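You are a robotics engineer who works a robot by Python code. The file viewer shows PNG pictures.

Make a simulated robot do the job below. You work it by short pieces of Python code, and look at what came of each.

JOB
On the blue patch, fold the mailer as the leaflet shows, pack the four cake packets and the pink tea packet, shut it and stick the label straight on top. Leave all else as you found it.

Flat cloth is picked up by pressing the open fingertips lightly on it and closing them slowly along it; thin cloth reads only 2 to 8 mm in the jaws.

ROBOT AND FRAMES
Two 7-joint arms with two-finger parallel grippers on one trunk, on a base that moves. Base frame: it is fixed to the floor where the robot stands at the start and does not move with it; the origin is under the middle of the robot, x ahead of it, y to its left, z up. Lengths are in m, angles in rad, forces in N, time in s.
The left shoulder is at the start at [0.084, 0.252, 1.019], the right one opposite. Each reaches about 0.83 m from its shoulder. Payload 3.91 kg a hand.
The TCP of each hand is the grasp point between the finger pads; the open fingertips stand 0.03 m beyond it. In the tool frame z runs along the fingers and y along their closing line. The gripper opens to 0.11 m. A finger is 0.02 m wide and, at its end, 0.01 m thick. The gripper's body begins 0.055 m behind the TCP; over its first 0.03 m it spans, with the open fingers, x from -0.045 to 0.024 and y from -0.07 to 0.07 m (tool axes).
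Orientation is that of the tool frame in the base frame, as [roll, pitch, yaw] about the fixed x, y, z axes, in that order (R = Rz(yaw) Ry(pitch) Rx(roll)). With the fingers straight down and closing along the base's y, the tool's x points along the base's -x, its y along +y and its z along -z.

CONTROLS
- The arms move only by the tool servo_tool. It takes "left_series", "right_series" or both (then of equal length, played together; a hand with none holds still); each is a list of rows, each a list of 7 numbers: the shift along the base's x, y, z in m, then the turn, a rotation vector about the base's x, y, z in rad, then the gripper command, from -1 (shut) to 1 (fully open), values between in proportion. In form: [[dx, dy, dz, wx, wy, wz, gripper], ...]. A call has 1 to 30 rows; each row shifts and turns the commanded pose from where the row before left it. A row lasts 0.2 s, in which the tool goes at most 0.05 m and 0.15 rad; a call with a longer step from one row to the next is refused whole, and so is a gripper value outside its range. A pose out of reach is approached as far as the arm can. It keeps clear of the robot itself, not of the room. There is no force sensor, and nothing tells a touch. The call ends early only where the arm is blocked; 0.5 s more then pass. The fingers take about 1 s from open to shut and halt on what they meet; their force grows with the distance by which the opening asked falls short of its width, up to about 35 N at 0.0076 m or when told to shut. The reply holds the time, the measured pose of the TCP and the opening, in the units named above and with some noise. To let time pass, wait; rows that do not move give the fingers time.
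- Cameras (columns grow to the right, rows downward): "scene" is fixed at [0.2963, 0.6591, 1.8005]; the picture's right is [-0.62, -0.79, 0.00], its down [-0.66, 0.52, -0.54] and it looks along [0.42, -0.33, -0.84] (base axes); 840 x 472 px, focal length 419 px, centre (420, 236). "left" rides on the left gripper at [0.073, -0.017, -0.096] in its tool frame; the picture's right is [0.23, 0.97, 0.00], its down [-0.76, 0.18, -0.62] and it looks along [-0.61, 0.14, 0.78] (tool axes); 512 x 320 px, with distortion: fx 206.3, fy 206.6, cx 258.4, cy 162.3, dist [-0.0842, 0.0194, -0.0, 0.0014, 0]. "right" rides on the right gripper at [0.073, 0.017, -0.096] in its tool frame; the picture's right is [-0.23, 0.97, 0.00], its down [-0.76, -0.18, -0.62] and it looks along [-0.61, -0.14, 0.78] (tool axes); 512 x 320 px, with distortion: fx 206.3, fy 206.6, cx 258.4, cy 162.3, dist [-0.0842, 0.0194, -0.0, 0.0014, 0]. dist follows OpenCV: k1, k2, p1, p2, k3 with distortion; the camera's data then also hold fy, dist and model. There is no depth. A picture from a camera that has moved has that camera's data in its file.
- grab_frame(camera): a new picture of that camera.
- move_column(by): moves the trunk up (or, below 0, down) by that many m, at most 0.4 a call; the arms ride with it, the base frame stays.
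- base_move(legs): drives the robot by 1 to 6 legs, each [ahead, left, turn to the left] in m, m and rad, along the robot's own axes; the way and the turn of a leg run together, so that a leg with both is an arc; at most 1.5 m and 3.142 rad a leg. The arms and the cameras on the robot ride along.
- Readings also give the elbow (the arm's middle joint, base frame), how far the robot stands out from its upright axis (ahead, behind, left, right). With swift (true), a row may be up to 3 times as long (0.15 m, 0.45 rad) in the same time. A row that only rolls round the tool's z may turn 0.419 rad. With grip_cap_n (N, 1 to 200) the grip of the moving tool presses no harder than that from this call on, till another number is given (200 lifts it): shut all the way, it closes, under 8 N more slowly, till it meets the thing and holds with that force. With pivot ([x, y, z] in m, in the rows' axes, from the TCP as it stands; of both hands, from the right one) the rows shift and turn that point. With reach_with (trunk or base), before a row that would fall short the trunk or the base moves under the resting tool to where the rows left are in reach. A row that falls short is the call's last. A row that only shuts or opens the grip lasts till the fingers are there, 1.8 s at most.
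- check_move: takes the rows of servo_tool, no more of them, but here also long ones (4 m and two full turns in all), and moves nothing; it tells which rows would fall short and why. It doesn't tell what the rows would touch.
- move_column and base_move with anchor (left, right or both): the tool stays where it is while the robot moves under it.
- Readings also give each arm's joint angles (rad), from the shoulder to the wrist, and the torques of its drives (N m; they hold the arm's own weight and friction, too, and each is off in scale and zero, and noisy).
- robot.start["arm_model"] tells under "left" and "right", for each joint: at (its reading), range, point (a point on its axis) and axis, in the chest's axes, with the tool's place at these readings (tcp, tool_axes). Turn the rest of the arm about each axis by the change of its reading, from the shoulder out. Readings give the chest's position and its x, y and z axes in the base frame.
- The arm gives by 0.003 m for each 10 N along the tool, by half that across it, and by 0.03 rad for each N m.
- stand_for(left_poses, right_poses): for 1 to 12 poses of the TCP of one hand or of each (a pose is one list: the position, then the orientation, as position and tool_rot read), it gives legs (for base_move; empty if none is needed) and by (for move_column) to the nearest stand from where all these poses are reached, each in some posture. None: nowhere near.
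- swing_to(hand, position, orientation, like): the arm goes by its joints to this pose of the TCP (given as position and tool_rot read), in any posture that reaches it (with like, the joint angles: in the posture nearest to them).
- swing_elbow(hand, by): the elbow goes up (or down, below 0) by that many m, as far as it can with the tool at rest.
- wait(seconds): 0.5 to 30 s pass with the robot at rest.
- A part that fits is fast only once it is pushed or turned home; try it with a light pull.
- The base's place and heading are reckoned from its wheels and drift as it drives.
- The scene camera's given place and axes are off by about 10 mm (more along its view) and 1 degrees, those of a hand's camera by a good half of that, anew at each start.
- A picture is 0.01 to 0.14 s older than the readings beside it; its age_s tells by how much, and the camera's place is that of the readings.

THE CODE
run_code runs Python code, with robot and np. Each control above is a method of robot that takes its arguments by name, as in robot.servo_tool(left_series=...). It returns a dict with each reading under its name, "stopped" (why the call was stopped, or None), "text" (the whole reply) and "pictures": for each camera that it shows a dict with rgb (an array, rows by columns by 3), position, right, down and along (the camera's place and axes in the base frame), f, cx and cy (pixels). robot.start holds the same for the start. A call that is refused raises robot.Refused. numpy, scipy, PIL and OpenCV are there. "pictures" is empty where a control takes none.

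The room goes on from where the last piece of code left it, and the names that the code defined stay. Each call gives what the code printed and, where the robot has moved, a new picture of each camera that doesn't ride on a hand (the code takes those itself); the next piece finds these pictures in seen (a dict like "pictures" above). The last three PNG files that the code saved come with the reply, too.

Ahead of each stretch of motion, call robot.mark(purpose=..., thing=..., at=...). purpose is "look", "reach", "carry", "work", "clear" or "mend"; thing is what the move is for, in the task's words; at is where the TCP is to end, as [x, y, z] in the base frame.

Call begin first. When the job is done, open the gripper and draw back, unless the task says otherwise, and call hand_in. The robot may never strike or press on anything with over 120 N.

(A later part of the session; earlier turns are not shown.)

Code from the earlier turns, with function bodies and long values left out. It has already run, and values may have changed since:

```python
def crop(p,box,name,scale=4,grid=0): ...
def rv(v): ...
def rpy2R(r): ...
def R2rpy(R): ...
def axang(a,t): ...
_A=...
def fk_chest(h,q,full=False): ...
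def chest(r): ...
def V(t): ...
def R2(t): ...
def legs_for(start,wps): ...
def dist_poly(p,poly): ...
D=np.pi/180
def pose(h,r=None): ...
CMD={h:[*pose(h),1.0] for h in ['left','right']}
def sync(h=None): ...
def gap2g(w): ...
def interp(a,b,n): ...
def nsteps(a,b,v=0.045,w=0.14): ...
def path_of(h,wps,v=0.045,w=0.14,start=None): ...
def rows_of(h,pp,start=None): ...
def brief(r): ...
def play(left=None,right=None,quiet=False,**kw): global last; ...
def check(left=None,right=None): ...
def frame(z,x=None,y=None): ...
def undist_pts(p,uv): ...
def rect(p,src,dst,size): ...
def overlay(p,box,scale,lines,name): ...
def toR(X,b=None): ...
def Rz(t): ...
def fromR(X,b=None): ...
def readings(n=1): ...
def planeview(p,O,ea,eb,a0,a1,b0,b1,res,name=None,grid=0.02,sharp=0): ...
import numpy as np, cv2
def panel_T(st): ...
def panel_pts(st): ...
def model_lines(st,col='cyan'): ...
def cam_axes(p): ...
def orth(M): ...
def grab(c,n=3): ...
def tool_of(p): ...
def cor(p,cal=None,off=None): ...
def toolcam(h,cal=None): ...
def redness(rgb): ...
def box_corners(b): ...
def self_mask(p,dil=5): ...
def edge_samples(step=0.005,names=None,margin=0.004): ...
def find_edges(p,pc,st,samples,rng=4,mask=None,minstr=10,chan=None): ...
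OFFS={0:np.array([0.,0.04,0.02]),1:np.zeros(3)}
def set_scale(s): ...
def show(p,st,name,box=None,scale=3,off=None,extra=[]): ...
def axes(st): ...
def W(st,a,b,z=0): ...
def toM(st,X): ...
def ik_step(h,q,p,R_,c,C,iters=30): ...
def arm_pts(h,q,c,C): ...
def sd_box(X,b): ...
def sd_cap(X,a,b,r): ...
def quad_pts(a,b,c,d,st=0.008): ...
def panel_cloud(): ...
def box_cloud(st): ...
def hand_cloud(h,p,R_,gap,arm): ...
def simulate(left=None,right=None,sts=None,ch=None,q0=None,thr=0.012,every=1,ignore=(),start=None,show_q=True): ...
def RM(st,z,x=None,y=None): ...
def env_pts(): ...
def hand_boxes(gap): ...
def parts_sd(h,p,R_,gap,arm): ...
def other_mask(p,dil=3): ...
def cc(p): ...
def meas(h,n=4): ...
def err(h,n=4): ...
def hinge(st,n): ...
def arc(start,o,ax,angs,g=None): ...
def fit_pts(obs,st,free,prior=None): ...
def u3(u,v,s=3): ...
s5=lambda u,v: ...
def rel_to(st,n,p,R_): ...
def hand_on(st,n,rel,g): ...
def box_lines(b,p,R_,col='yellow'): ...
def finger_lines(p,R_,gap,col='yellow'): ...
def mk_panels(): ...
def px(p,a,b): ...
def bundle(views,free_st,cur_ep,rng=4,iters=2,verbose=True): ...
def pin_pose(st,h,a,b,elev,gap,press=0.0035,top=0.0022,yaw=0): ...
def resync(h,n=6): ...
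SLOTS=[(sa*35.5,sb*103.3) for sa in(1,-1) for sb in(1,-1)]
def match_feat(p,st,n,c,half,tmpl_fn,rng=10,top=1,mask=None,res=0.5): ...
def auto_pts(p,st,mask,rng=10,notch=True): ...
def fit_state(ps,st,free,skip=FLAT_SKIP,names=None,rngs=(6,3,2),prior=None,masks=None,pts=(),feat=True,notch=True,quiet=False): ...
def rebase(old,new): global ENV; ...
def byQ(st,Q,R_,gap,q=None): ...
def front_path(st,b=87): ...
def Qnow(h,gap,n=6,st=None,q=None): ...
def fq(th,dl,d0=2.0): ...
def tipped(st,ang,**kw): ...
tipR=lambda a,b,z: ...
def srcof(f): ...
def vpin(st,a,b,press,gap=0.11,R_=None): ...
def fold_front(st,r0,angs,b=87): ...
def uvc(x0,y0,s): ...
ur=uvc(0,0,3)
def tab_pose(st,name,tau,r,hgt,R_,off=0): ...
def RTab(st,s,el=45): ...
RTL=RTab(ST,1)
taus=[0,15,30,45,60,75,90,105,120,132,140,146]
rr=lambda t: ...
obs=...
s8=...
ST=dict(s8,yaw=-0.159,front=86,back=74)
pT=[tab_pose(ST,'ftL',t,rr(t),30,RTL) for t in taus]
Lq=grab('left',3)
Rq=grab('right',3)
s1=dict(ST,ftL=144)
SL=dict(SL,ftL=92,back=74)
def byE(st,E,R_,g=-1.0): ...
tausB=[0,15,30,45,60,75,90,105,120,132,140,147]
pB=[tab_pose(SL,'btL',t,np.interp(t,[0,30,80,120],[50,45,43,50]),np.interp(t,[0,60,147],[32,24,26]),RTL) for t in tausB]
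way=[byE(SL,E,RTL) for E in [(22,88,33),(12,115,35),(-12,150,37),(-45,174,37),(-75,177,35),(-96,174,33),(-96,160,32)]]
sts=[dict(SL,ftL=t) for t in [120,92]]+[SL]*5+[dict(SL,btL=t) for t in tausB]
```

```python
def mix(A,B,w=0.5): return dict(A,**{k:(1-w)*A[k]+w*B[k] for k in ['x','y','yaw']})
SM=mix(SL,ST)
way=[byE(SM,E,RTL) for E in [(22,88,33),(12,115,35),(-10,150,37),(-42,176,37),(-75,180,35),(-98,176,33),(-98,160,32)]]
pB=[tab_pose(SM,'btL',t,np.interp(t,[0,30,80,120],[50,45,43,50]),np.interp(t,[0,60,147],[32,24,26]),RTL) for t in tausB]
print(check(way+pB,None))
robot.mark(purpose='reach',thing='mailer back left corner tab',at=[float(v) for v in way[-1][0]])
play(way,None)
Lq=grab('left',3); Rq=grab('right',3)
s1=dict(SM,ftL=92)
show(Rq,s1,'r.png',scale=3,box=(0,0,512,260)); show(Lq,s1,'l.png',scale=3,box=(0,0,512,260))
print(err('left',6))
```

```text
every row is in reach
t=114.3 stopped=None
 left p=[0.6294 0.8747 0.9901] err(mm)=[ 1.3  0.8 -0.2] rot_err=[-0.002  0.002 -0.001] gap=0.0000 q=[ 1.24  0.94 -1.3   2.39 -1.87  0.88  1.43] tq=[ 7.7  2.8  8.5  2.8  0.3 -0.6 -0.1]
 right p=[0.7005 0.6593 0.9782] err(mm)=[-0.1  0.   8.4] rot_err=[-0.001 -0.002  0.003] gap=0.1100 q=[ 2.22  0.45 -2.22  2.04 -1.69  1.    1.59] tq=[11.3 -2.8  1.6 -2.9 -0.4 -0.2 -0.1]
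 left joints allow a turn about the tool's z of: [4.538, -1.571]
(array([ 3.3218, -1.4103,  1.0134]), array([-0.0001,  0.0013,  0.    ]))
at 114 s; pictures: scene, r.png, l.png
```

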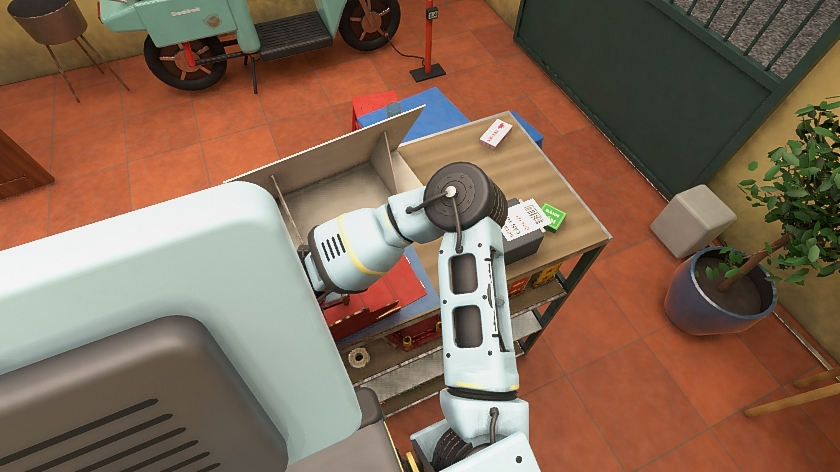

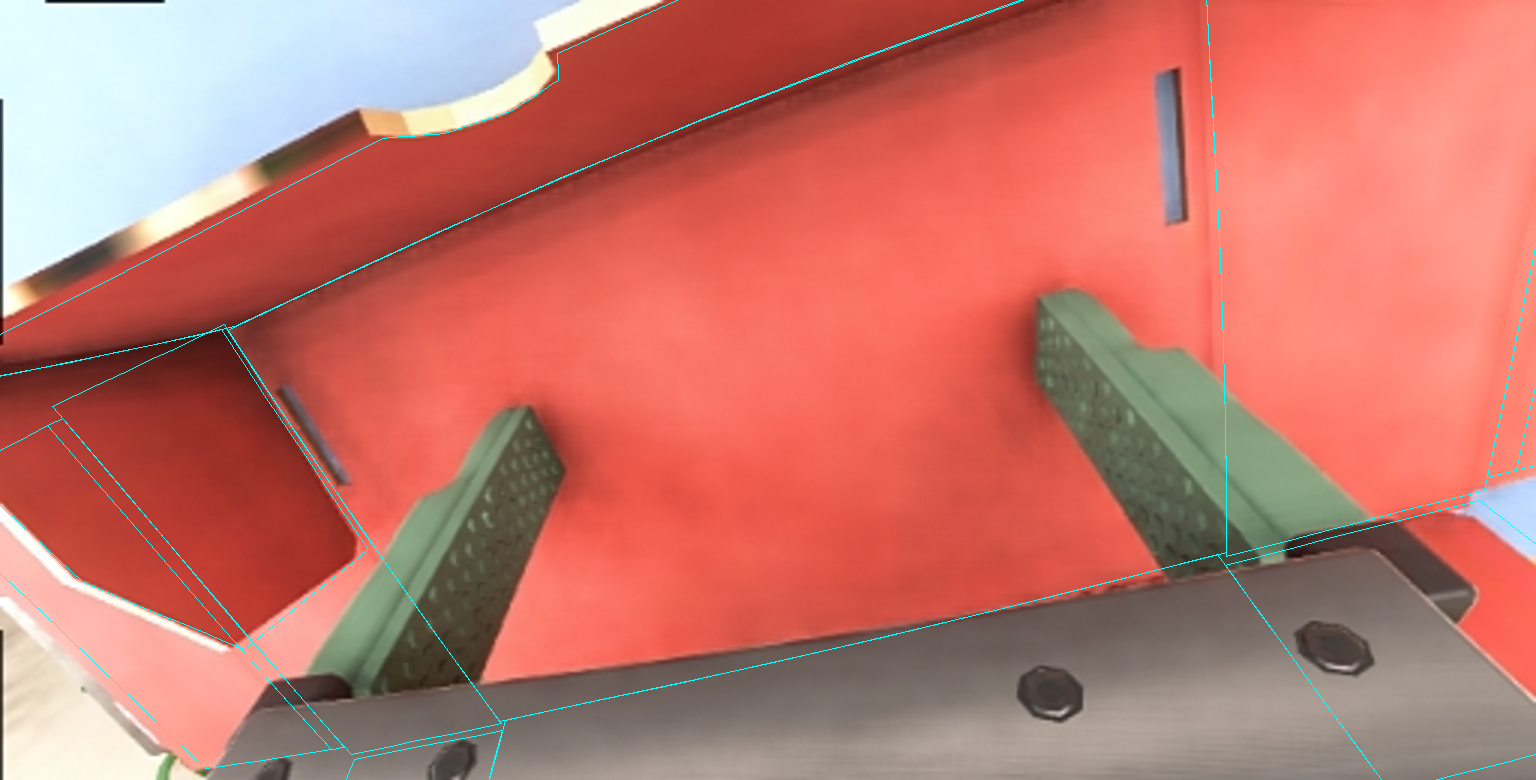

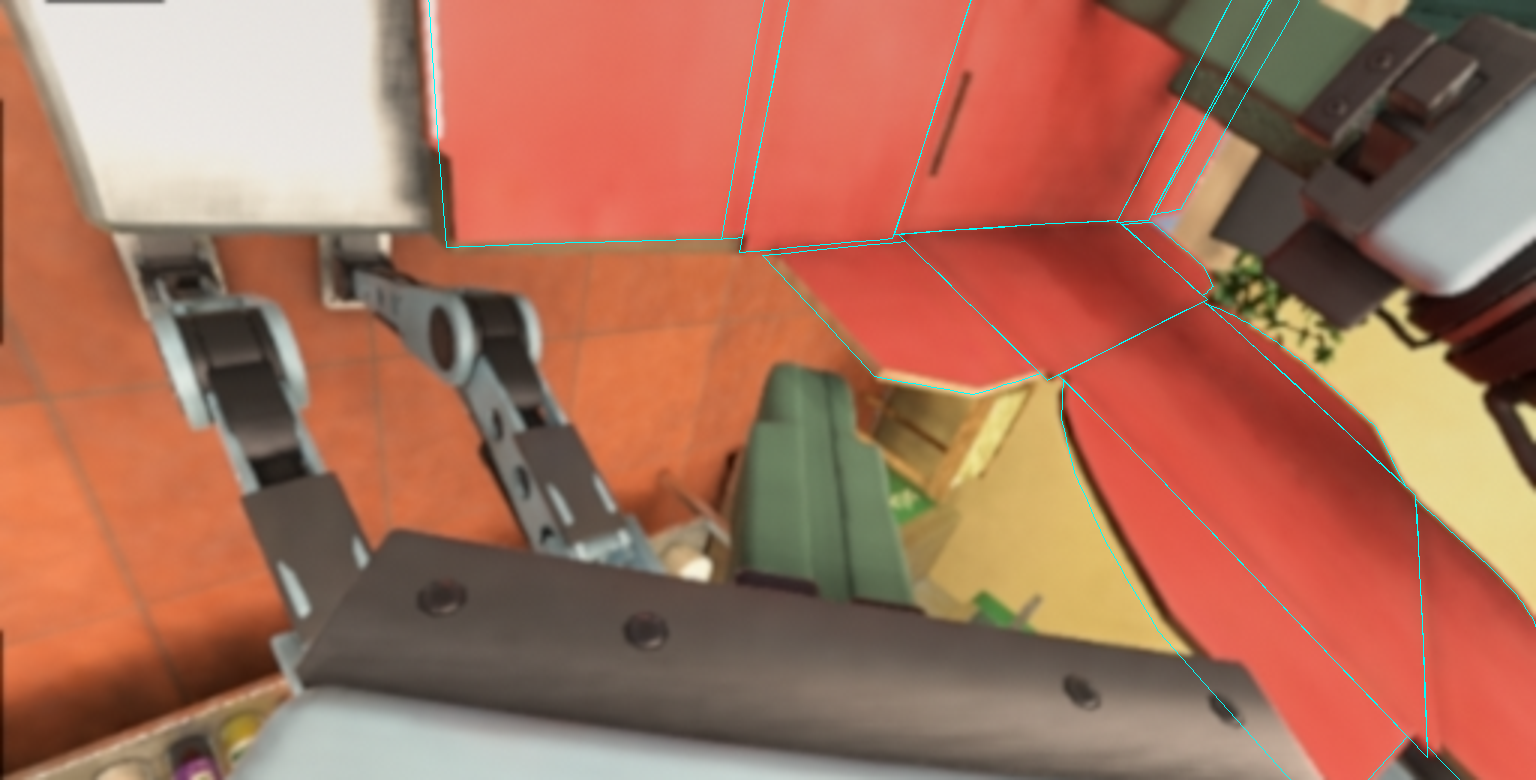

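```python
resync('left')
robot.mark(purpose='work',thing='mailer back left corner tab',at=[float(v) for v in pB[-1][0]])
play(pB,None)
Sq=grab('scene',3);Lq=grab('left',3); Rq=grab('right',3)
s1=dict(SM,ftL=91,btL=143,front=85.5)
show(Rq,s1,'r.png',scale=3,box=(0,0,512,260)); show(Lq,s1,'l.png',scale=3,box=(0,0,512,260));show(Sq,s1,'s.png',off=OFFS[0],box=(280,200,480,360),scale=5)
print(err('left',6))
```

```text
t=117.0 stopped=None
 left p=[0.6738 0.7802 0.9974] err(mm)=[1.  5.6 3.4] rot_err=[-0.002 -0.002  0.002] gap=0.0000 q=[ 1.34  0.61 -1.31  2.1  -1.87  0.96  1.47] tq=[ 8.2 -3.2  6.6  4.4  1.  -1.1  0. ]
 right p=[0.7007 0.6591 0.9782] err(mm)=[ 0.1 -0.2  8.4] rot_err=[-0.001 -0.002  0.005] gap=0.1100 q=[ 2.22  0.45 -2.22  2.04 -1.69  1.    1.58] tq=[10.8 -4.3  2.7 -3.2 -0.  -0.7 -0.1]
 left joints allow a turn about the tool's z of: [5.934, -2.094]
(array([1.0551, 3.6124, 3.8943]), array([ 0.0003, -0.003 ,  0.0041]))
at 117 s; pictures: scene, r.png, l.png, s.png
```

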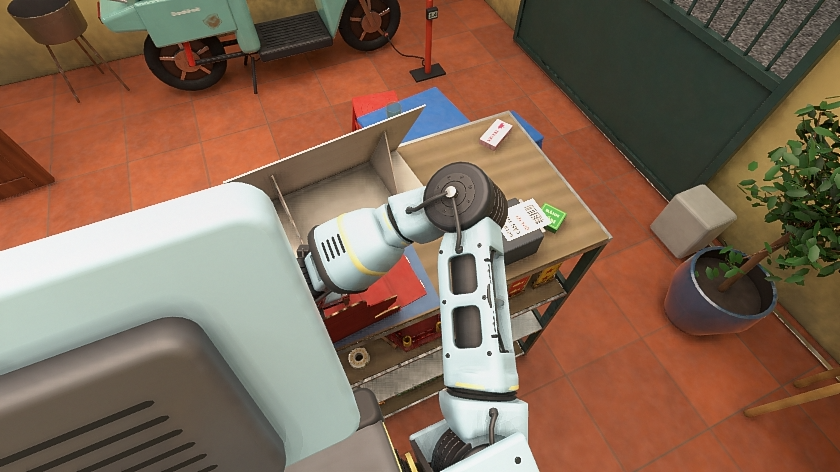

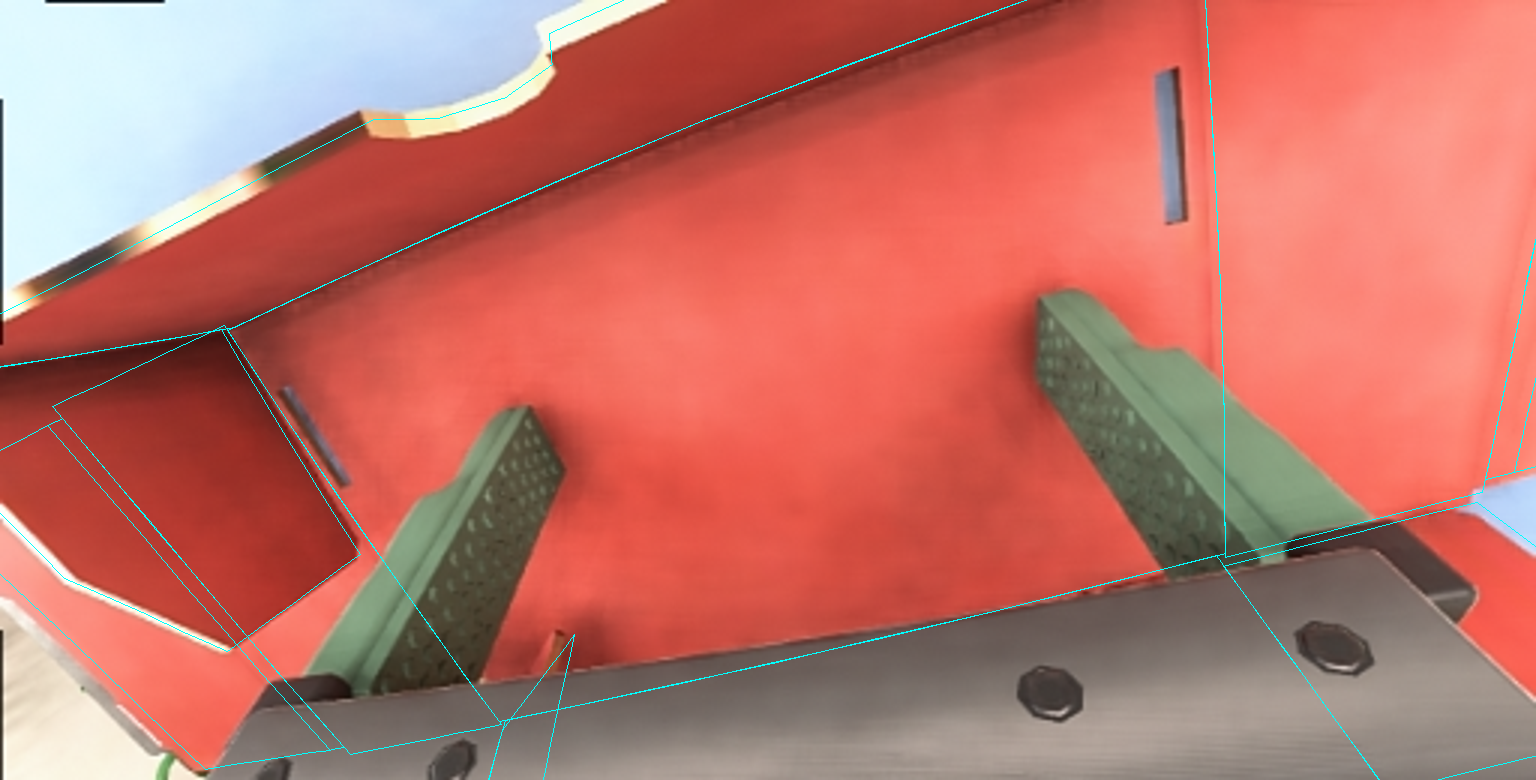

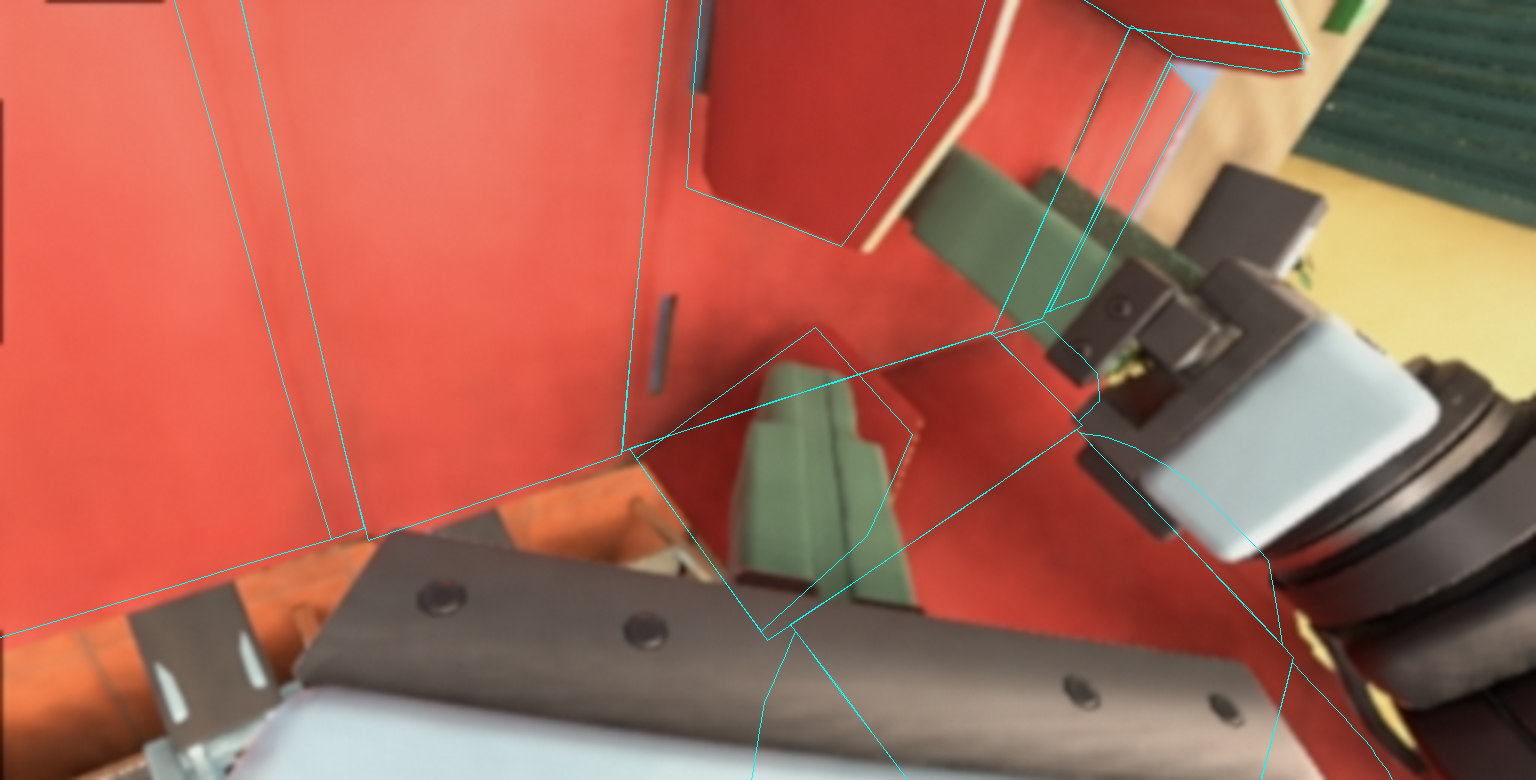

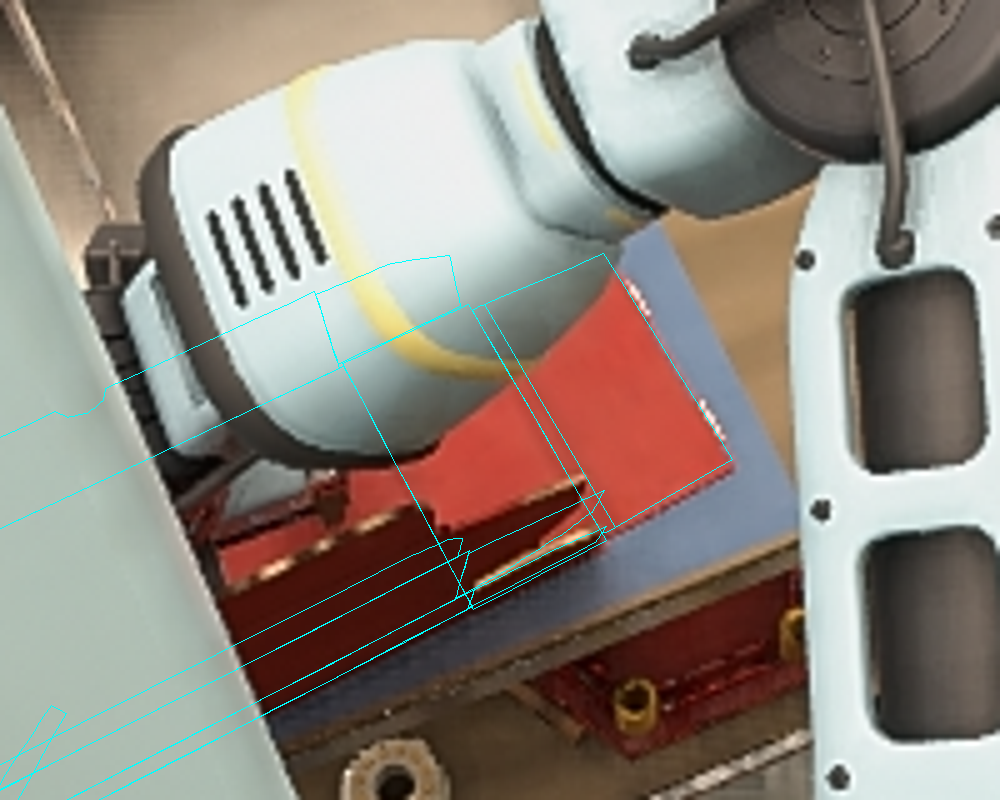

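```python
SM=dict(SM,ftL=91,btL=91,front=85.5,back=77)
SR=dict(SM,x=ST['x'],y=ST['y'],yaw=ST['yaw'])
def wall_pinch(st,b,z,ang=None,gap=0.04,xs=1):
    ang=st['front'] if ang is None else ang
    u=np.array([np.cos(ang*D),0,np.sin(ang*D)])
    R_=RM(st,-u,x=[0,xs,0])
    return [W(st,*(np.array([65.6,b,1.1])+u*z)/1000),R_,gap2g(gap)]
gp=wall_pinch(SM,45,44,ang=87)
rel=[byE(SM,E,RTL) for E in [(-30,86,38),(-18,112,45),(-8,128,68)]]
hov=wall_pinch(SM,45,108,ang=87)
mids=interp(rel[-1],hov,14)
# bow the path upward and outward
for i,w in enumerate(mids):
    s_=(i+1)/14; w[0]=w[0]+np.array([0,0,0.028*np.sin(np.pi*s_)])+ (W(SM,0.012,0.02,0)-W(SM,0,0,0))*np.sin(np.pi*s_)
pL=rel+mids
RTR=RTab(SR,-1)
preR=tab_pose(SR,'ftR',0,45,32,RTR,off=12)
m=interp(CMD['right'],preR,3)
pR=[list(CMD['right'])]*3+path_of('right',[(W(SR,0.012,-0.015,0.07),interp(CMD['right'],preR,10)[0][1],0.8),(W(SR,0.025,-0.04,0.115),m[0][1],0.2),(W(SR,0.088,-0.15,0.115),m[1][1],-1.0),(preR[0],RTR,-1.0,0.03)])
print(len(pL),len(pR))
sts=[dict(SM,btL=t) for t in [120,91]]+[SM]
q=simulate(pL,pR,sts)
print(check(pL,pR))
for w in pR: print(np.round(toM(SR,w[0])*1000),round(float(w[2]),2))
```

```text
17 12
   ('left', 'fingers', 'btL') 0.9 mm @0
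   ('right', 'fingers', 'base') -4.8 mm @0
   ('right', 'fingers', 'ftR') 6.9 mm @10
   ('right', 'fingers', 'table') -1.6 mm @0
   ('right', 'fore', 'tuck') 10.2 mm @0
left q end [ 1.76 -0.02 -1.39  1.2  -1.66  1.72  2.87] margin [1.21 0.38 1.17 0.42 1.04 0.28 0.14] elbow [-0.081  0.465  0.26 ]
right q end [ 1.82  0.93 -1.86  1.34 -0.68  1.13  0.01] margin [0.67 0.85 0.34 0.47 1.15 0.88 1.4 ] elbow [-0.183 -0.253  0.269]
every row is in reach
[  8. -15.  26.] 1.0
[  8. -15.  26.] 1.0
[  8. -15.  26.] 1.0
[ 12. -15.  70.] 0.8
[ 19. -27.  93.] 0.5
[ 25. -40. 115.] 0.2
[ 46. -77. 115.] -0.2
[  67. -113.  115.] -0.6
[  88. -150.  115.] -1.0
[  89. -160.   92.] -1.0
[  90. -169.   69.] -1.0
[  91. -179.   45.] -1.0
at 117 s; pictures: scene
```

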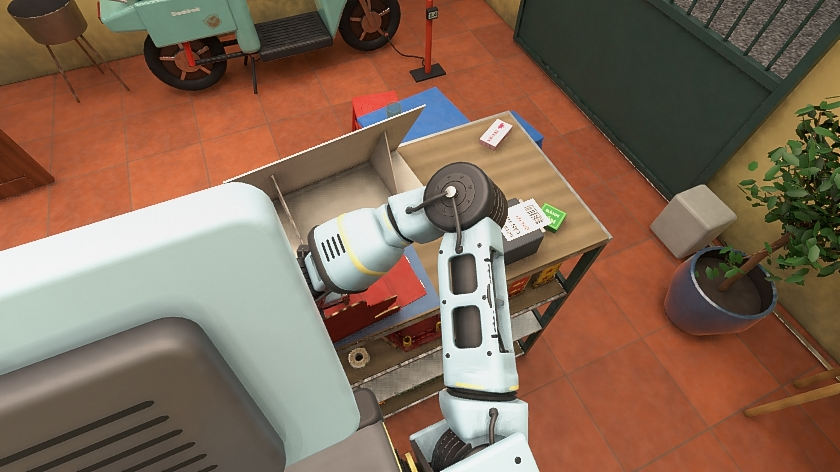

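```python
def wall_pinch(st,b,z,ang=None,gap=0.04,xs=1,lean=20,back=0):
    ang=st['front'] if ang is None else ang
    u=np.array([np.cos(ang*D),0,np.sin(ang*D)]);v=u*np.cos(lean*D)+np.array([0,xs,0])*np.sin(lean*D)
    R_=RM(st,-v,x=np.array([0,xs,0])*np.cos(lean*D)-u*np.sin(lean*D))
    return [W(st,*(np.array([65.6,b,1.1])+u*z+v*back)/1000),R_,gap2g(gap)]
hov=wall_pinch(SM,45,44,ang=87,back=66)
mids=interp(rel[-1],hov,13)
for i,w in enumerate(mids):
    s_=(i+1)/13; w[0]=w[0]+np.array([0,0,0.028*np.sin(np.pi*s_)])+ (W(SM,0.012,0.02,0)-W(SM,0,0,0))*np.sin(np.pi*s_)
pL=rel+mids
q=simulate(pL,pR,sts);print(check(pL,pR))
robot.mark(purpose='reach',thing='mailer front wall and front right corner tab',at=[float(v) for v in hov[0]])
play(pL,pR)
Sq=grab('scene',3);Lq=grab('left',3); Rq=grab('right',3)
show(Rq,SR,'r.png',scale=3,box=(0,0,512,260)); show(Lq,SM,'l.png',scale=3,box=(0,0,512,260));show(Sq,SR,'s.png',off=OFFS[0],box=(280,200,480,360),scale=5)
print(err('left',6),err('right',6))
```

```text
('left', 'fingers', 'btL') 0.9 mm @0
   ('right', 'fingers', 'base') -4.8 mm @0
   ('right', 'fingers', 'ftR') 6.9 mm @10
   ('right', 'fingers', 'table') -1.6 mm @0
   ('right', 'fore', 'tuck') 10.2 mm @0
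left q end [ 1.67  0.24 -1.32  1.49 -1.62  1.44  2.88] margin [1.3  0.64 1.25 0.42 1.04 0.57 0.12] elbow [-0.087  0.552  0.231]
right q end [ 1.82  0.93 -1.86  1.34 -0.68  1.13  0.01] margin [0.67 0.85 0.34 0.47 1.15 0.88 1.4 ] elbow [-0.183 -0.253  0.269]
every row is in reach
t=121.3 stopped=None
 left p=[0.7733 0.7307 1.0521] err(mm)=[-4.1  1.   0.9] rot_err=[-0.007 -0.003  0.001] gap=0.0402 q=[ 1.66  0.25 -1.31  1.52 -1.63  1.44  2.9 ] tq=[12.2 -0.  10.4  1.7  0.3 -0.3 -0. ]
 right p=[0.7583 0.4815 0.9938] err(mm)=[ 1.6 -2.5  4.3] rot_err=[-0.003  0.004 -0.005] gap=0.0000 q=[ 1.81  0.93 -1.83  1.34 -0.7   1.14  0.03] tq=[17.7 -2.   7.1 -1.8  0.6 -0.2 -0.2]
 left joints allow a turn about the tool's z of: [5.76, 0.0] | right joints allow a turn about the tool's z of: [3.316, -3.142]
(array([-2.9037,  0.1419,  0.856 ]), array([-0.0053, -0.0026,  0.0018])) (array([ 0.8043, -1.0636,  4.8947]), array([-0.0025,  0.0025, -0.0052]))
at 121 s; pictures: scene, r.png, l.png, s.png
```

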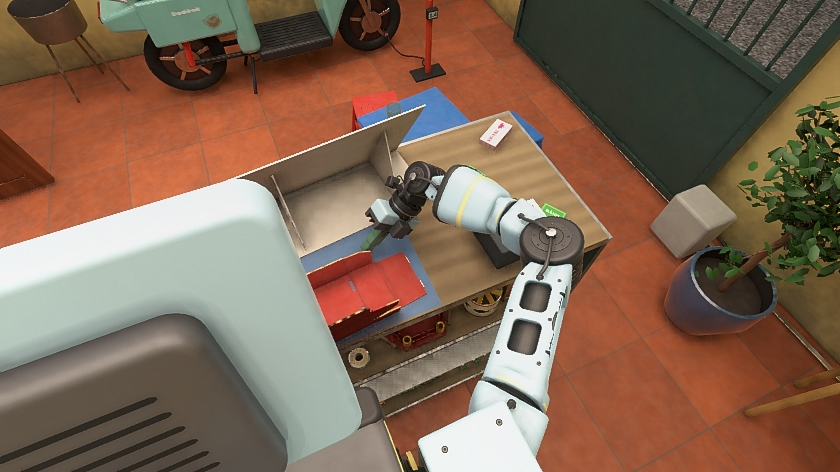

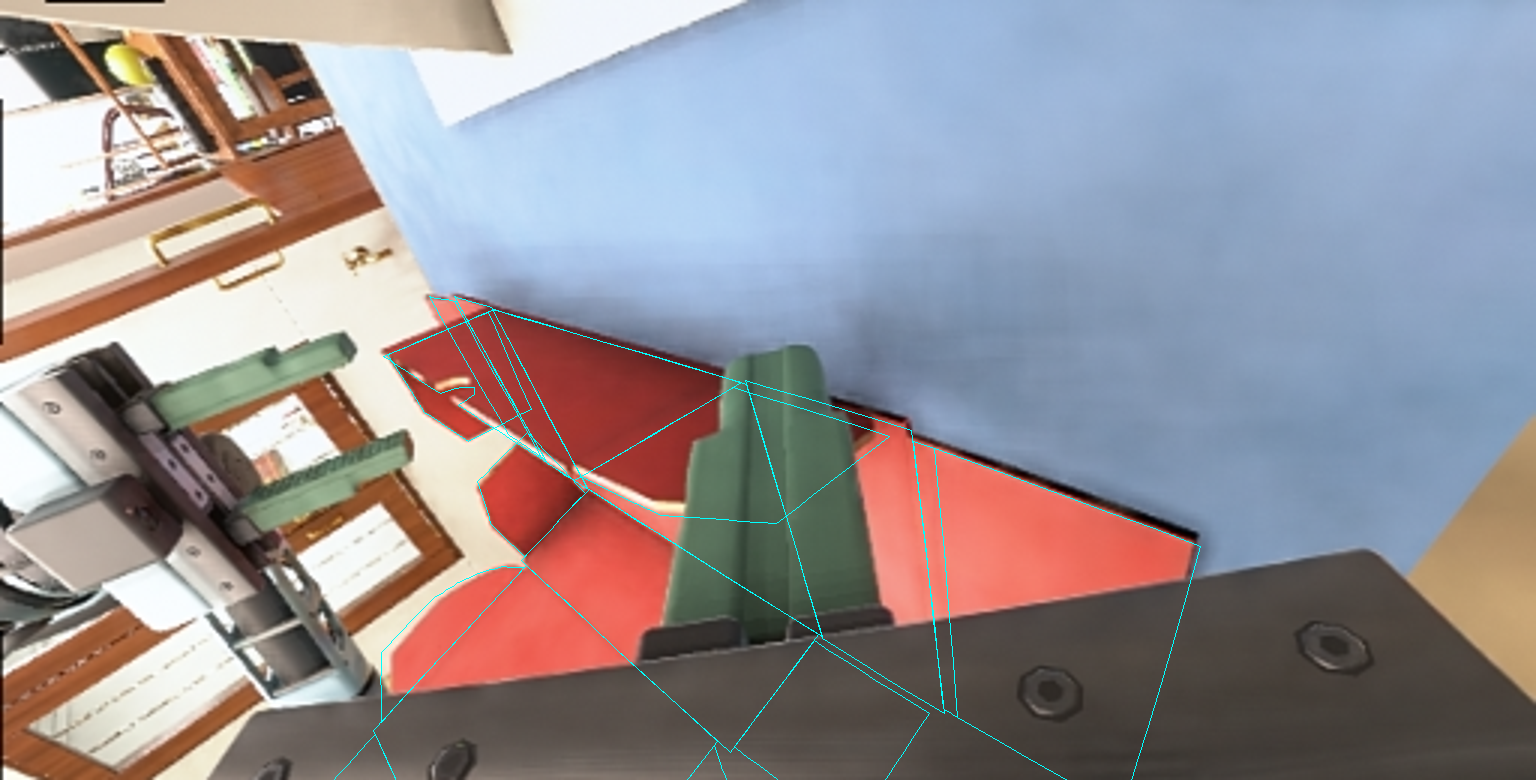

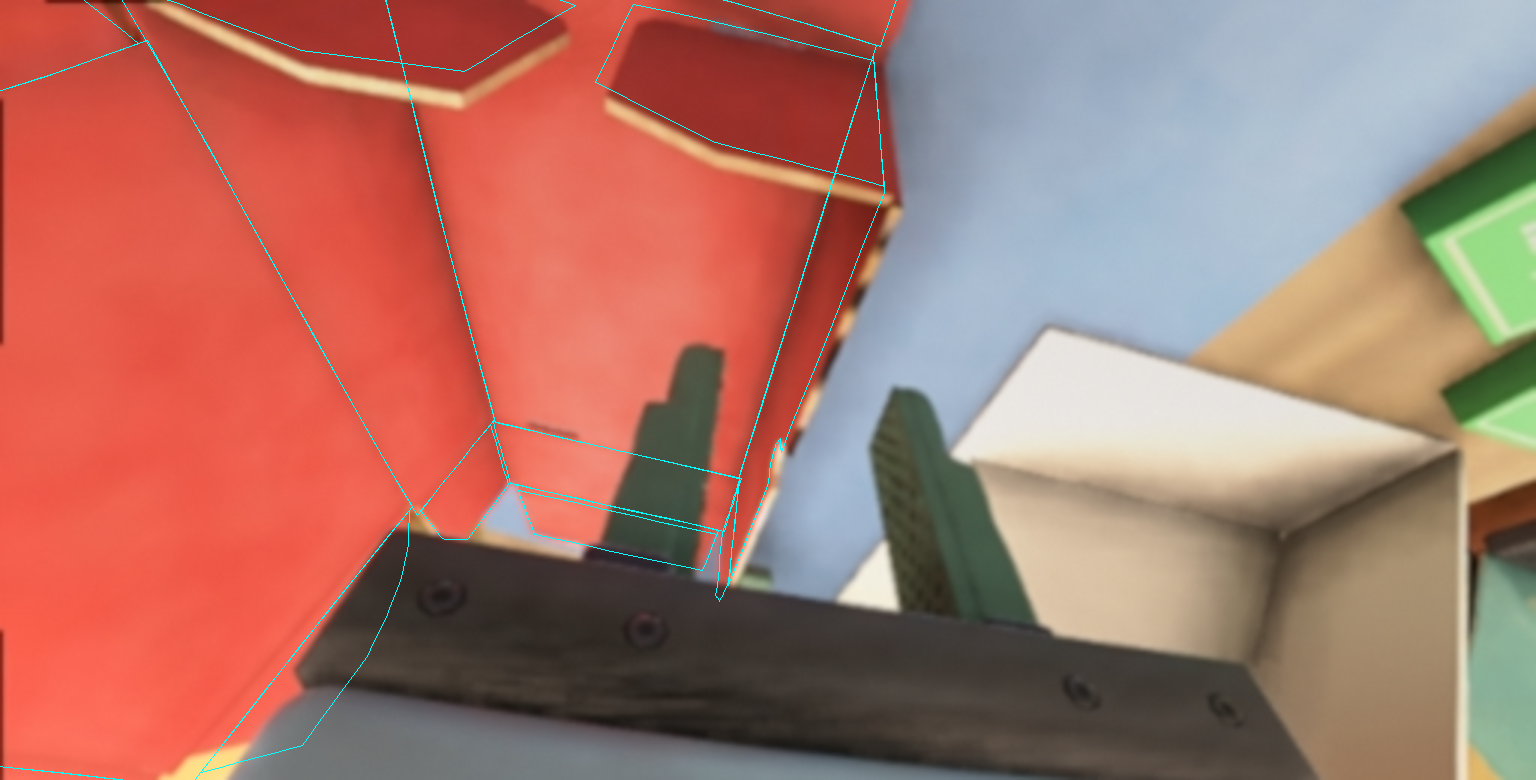

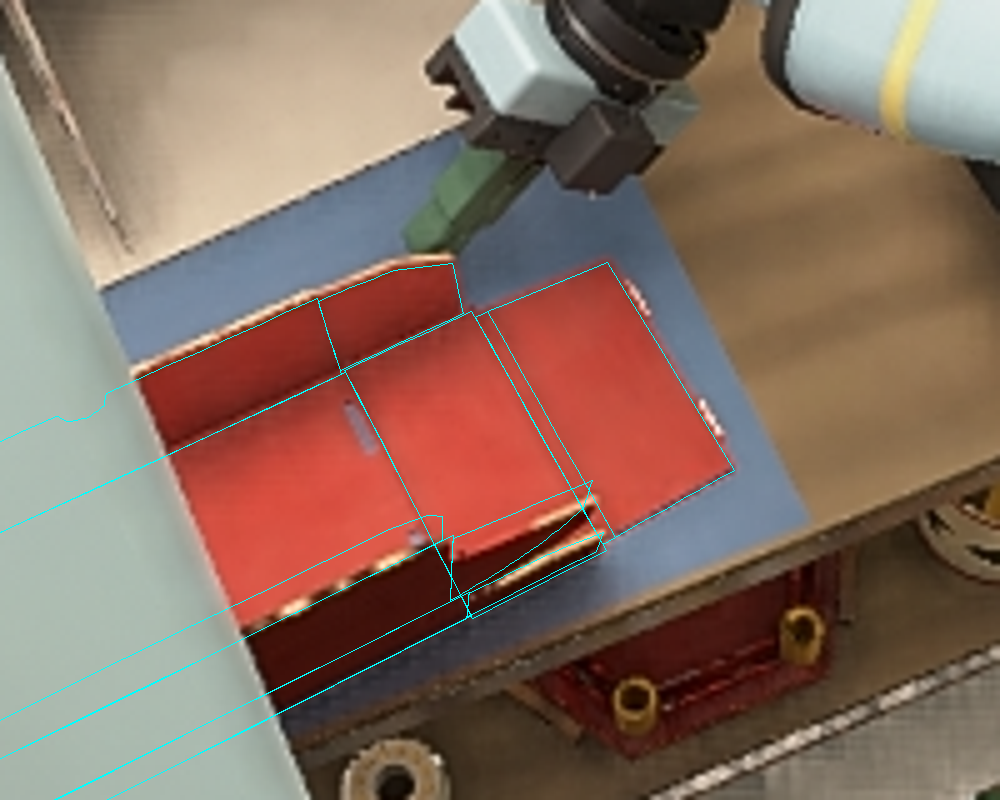

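```python
obs=[(Lq,'front',(130.3,107.2),ur(897,208)),(Lq,'ftL',(112,169.5),ur(607,104)),(Lq,'ftL',(125.7,143),ur(716,159)),(Lq,'btL',(-112,169.5),ur(463,101)),(Lq,'btL',(-125.7,143),ur(305,73)),(Lq,'btL',(-70.3,169.5),ur(568,38)),
(Lq,'outR',(-68,-174),ur(511,484)),(Lq,'base',(-35.5,-103.3),ur(553,431)),(Lq,'front',(130.3,11),ur(790,452)),
(Rq,'front',(130.3,-107.2),ur(573,470)),(Rq,'outR',(68,-174),ur(906,422)),(Rq,'inR',(61.3,-242),ur(1197,538)),(Rq,'front',(130.3,107.2),ur(384,352)),(Rq,'btL',(-112,169.5),ur(478,486)),(Rq,'back',(-131,107.2),ur(524,562))]
s9=fit_pts(obs,dict(SM,back=75),['x','y','yaw','front','back','ftL','btL'])
s9=fit_state([Lq,Rq],s9,['x','y','yaw','front','back','ftL','btL'],skip=set(),names=['front','outR','inR','earL','btR'],feat=False,pts=obs,rngs=(4,2))
show(Rq,s9,'r.png',scale=3,box=(0,0,512,260)); show(Lq,s9,'l.png',scale=3,box=(0,0,512,260))
gp=wall_pinch(s9,45,44,ang=87)
pL=path_of('left',[(gp[0],gp[1],gap2g(0.025),0.024)])
q=simulate(pL,None,s9);print(check(pL,None)); print(_A['left']['rng'])
```

```text
res [-0.6 -3.1 -1.   0.3  2.3 -0.3  0.2  1.2 -0.7 -1.1  2.1 -0.3 -0.8 -0.4 -0.8 -0.9 -1.3  0.8 -0.8 -0.4  3.  -0.   4.7 -0.5 -1.1 -0.5  1.1  0.1 -0.3
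 -0.5]
x=0.6970±0.0008, y=0.6730±0.0009, yaw=-0.1548±0.0035, front=83.8791±0.9875, back=75.7131±0.8167, ftL=93.8268±1.3131, btL=96.9419±1.2090
  centre in F0 [-16.7937 140.3668   0.    ] yaw 5.1335976215138786
fit [(53, 1.58), (66, 1.33)] pts [-1.1 -3.4 -1.5  0.4  1.7 -0.4 -0.1  1.2 -1.  -1.   1.8 -0.4 -0.7 -0.4 -0.9 -0.8 -1.5  0.7 -0.8 -0.4  2.9 -0.2  4.6 -0.7 -0.9 -0.3  1.2  0.2 -0.2
 -0.4] 
   x=0.6968±0.0004, y=0.6731±0.0004, yaw=-0.1532±0.0018, front=83.9±0.5, back=75.8±0.4, ftL=94.0±0.6, btL=97.0±0.5
  centre in F0 [-17.  140.3   0. ] yaw 5.22
   ('left', 'fingers', 'front') 9.1 mm @2
   ('right', 'fingers', 'ftR') 7.7 mm @0
left q end [ 1.57  0.18 -1.37  1.42 -1.7   1.35  2.85] margin [1.34 0.58 1.19 1.04 1.16 0.59 0.13] elbow [-0.091  0.531  0.2  ]
every row is in reach
[[-1.1519  2.9671]
 [-0.4014  2.5656]
 [-2.5656  2.5656]
 [ 0.0349  2.5133]
 [-2.8623  2.8623]
 [-2.0071  2.0071]
 [-3.002   3.002 ]]
at 121 s; pictures: scene, r.png, l.png
```

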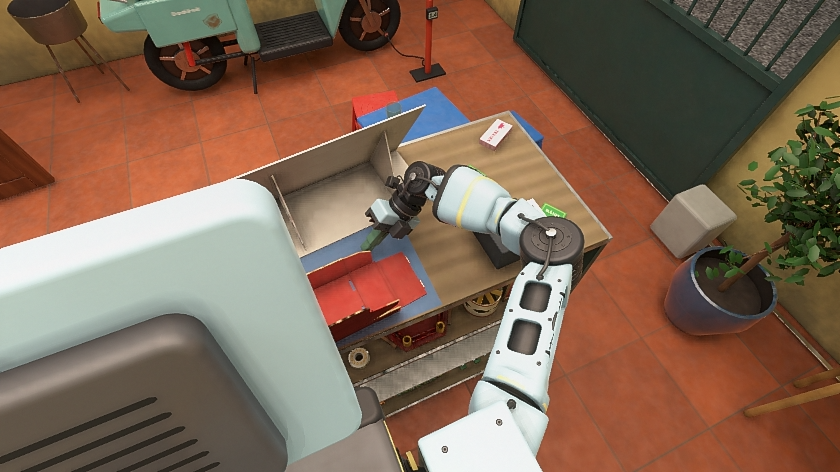

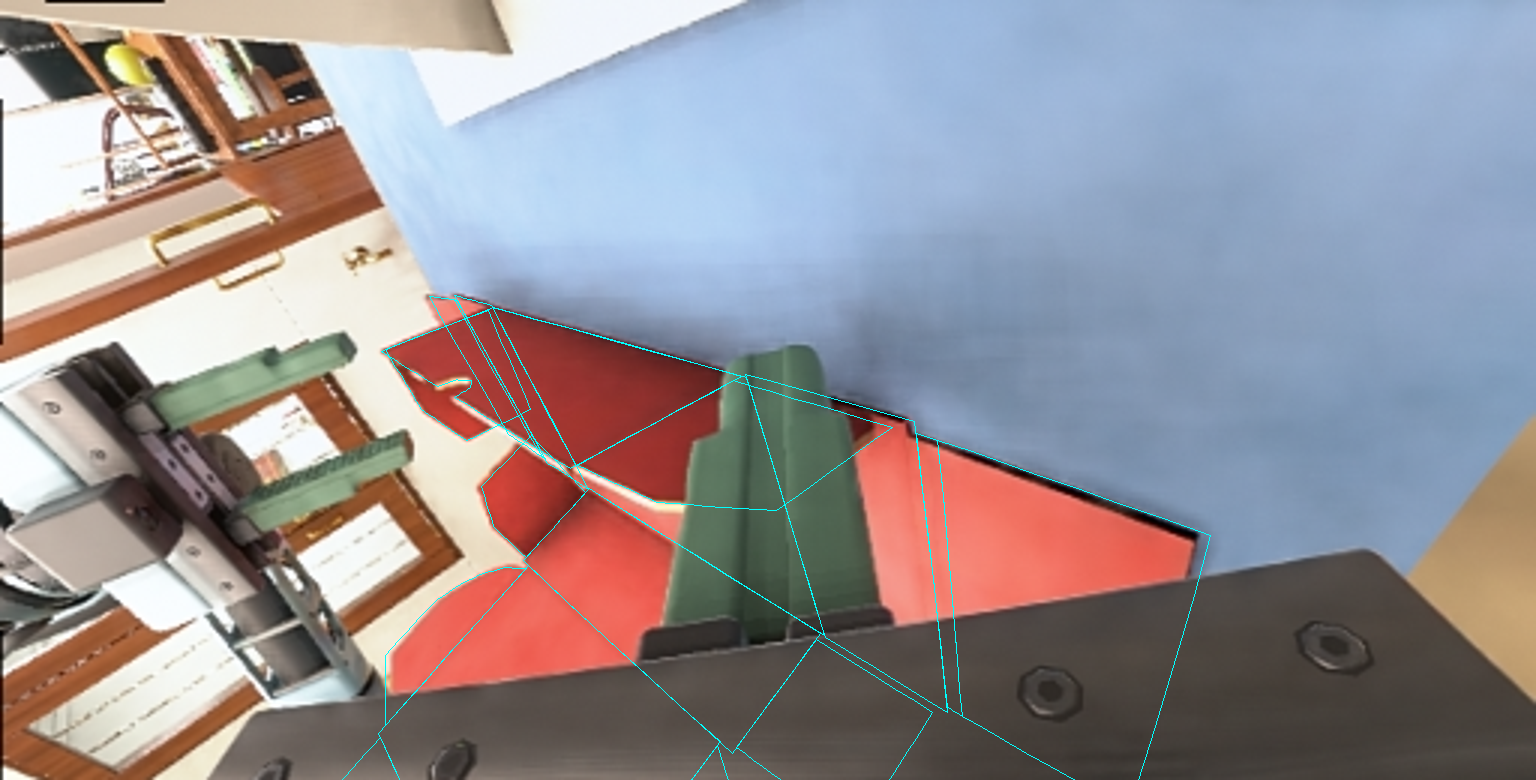

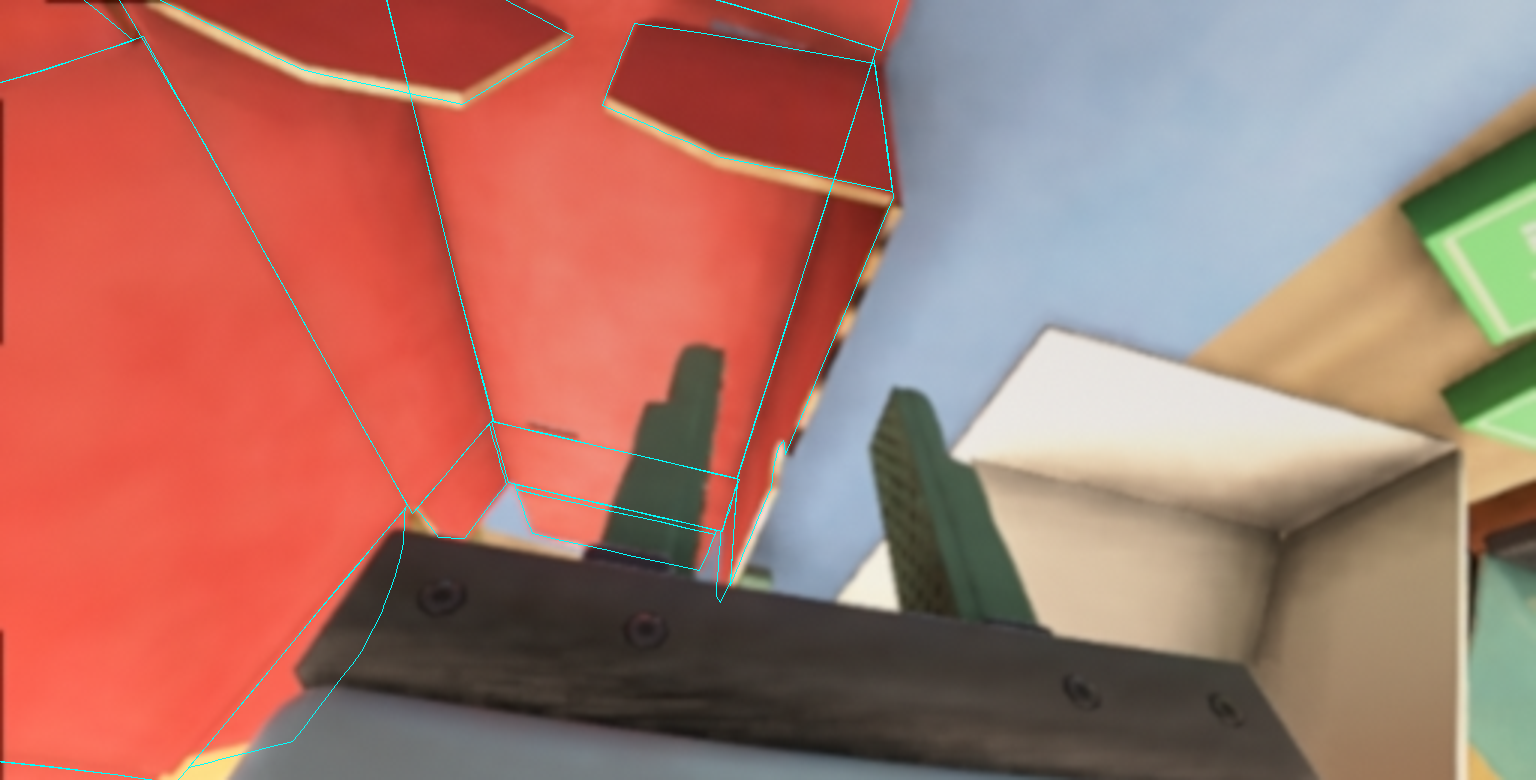

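```python
resync('left'); resync('right')
gp=wall_pinch(s9,45,44,ang=87.5)
pL=path_of('left',[(gp[0],gp[1],gap2g(0.025),0.024)])
pL+=[[gp[0],gp[1],-1.0]]
robot.mark(purpose='reach',thing='mailer front wall (hold the box)',at=[float(v) for v in gp[0]])
play(pL,None)
Sq=grab('scene',3);Lq=grab('left',3); Rq=grab('right',3)
s1=dict(s9,front=87.5)
show(Rq,s1,'r.png',scale=3,box=(0,0,512,260)); show(Lq,s1,'l.png',scale=3,box=(0,0,512,260));show(Sq,s1,'s.png',off=OFFS[0],box=(280,200,480,360),scale=5)
print(err('left',6),err('right',6))
```

```text
t=122.8 stopped=None
 left p=[0.7701 0.709  0.9879] err(mm)=[-0.3  1.8 -1.4] rot_err=[ 0.006  0.002 -0.   ] gap=0.0026 q=[ 1.57  0.18 -1.38  1.43 -1.71  1.36  2.86] tq=[13.3 -1.4  9.2  2.   0.4 -0.2 -0. ]
 right p=[0.7578 0.4804 0.9927] err(mm)=[ 0.3 -2.6 -1.7] rot_err=[-0.001  0.001 -0.001] gap=0.0000 q=[ 1.81  0.93 -1.83  1.34 -0.7   1.14  0.03] tq=[17.8 -2.1  7.4 -1.9  0.6 -0.2 -0.2]
 left joints allow a turn about the tool's z of: [5.76, -0.175]
(array([ 0.7574, -0.894 , -0.4056]), array([ 0.0065,  0.0027, -0.0012])) (array([ 0.4593,  0.1273, -0.9552]), array([ 0.001 ,  0.001 , -0.0013]))
at 123 s; pictures: scene, r.png, l.png, s.png
```

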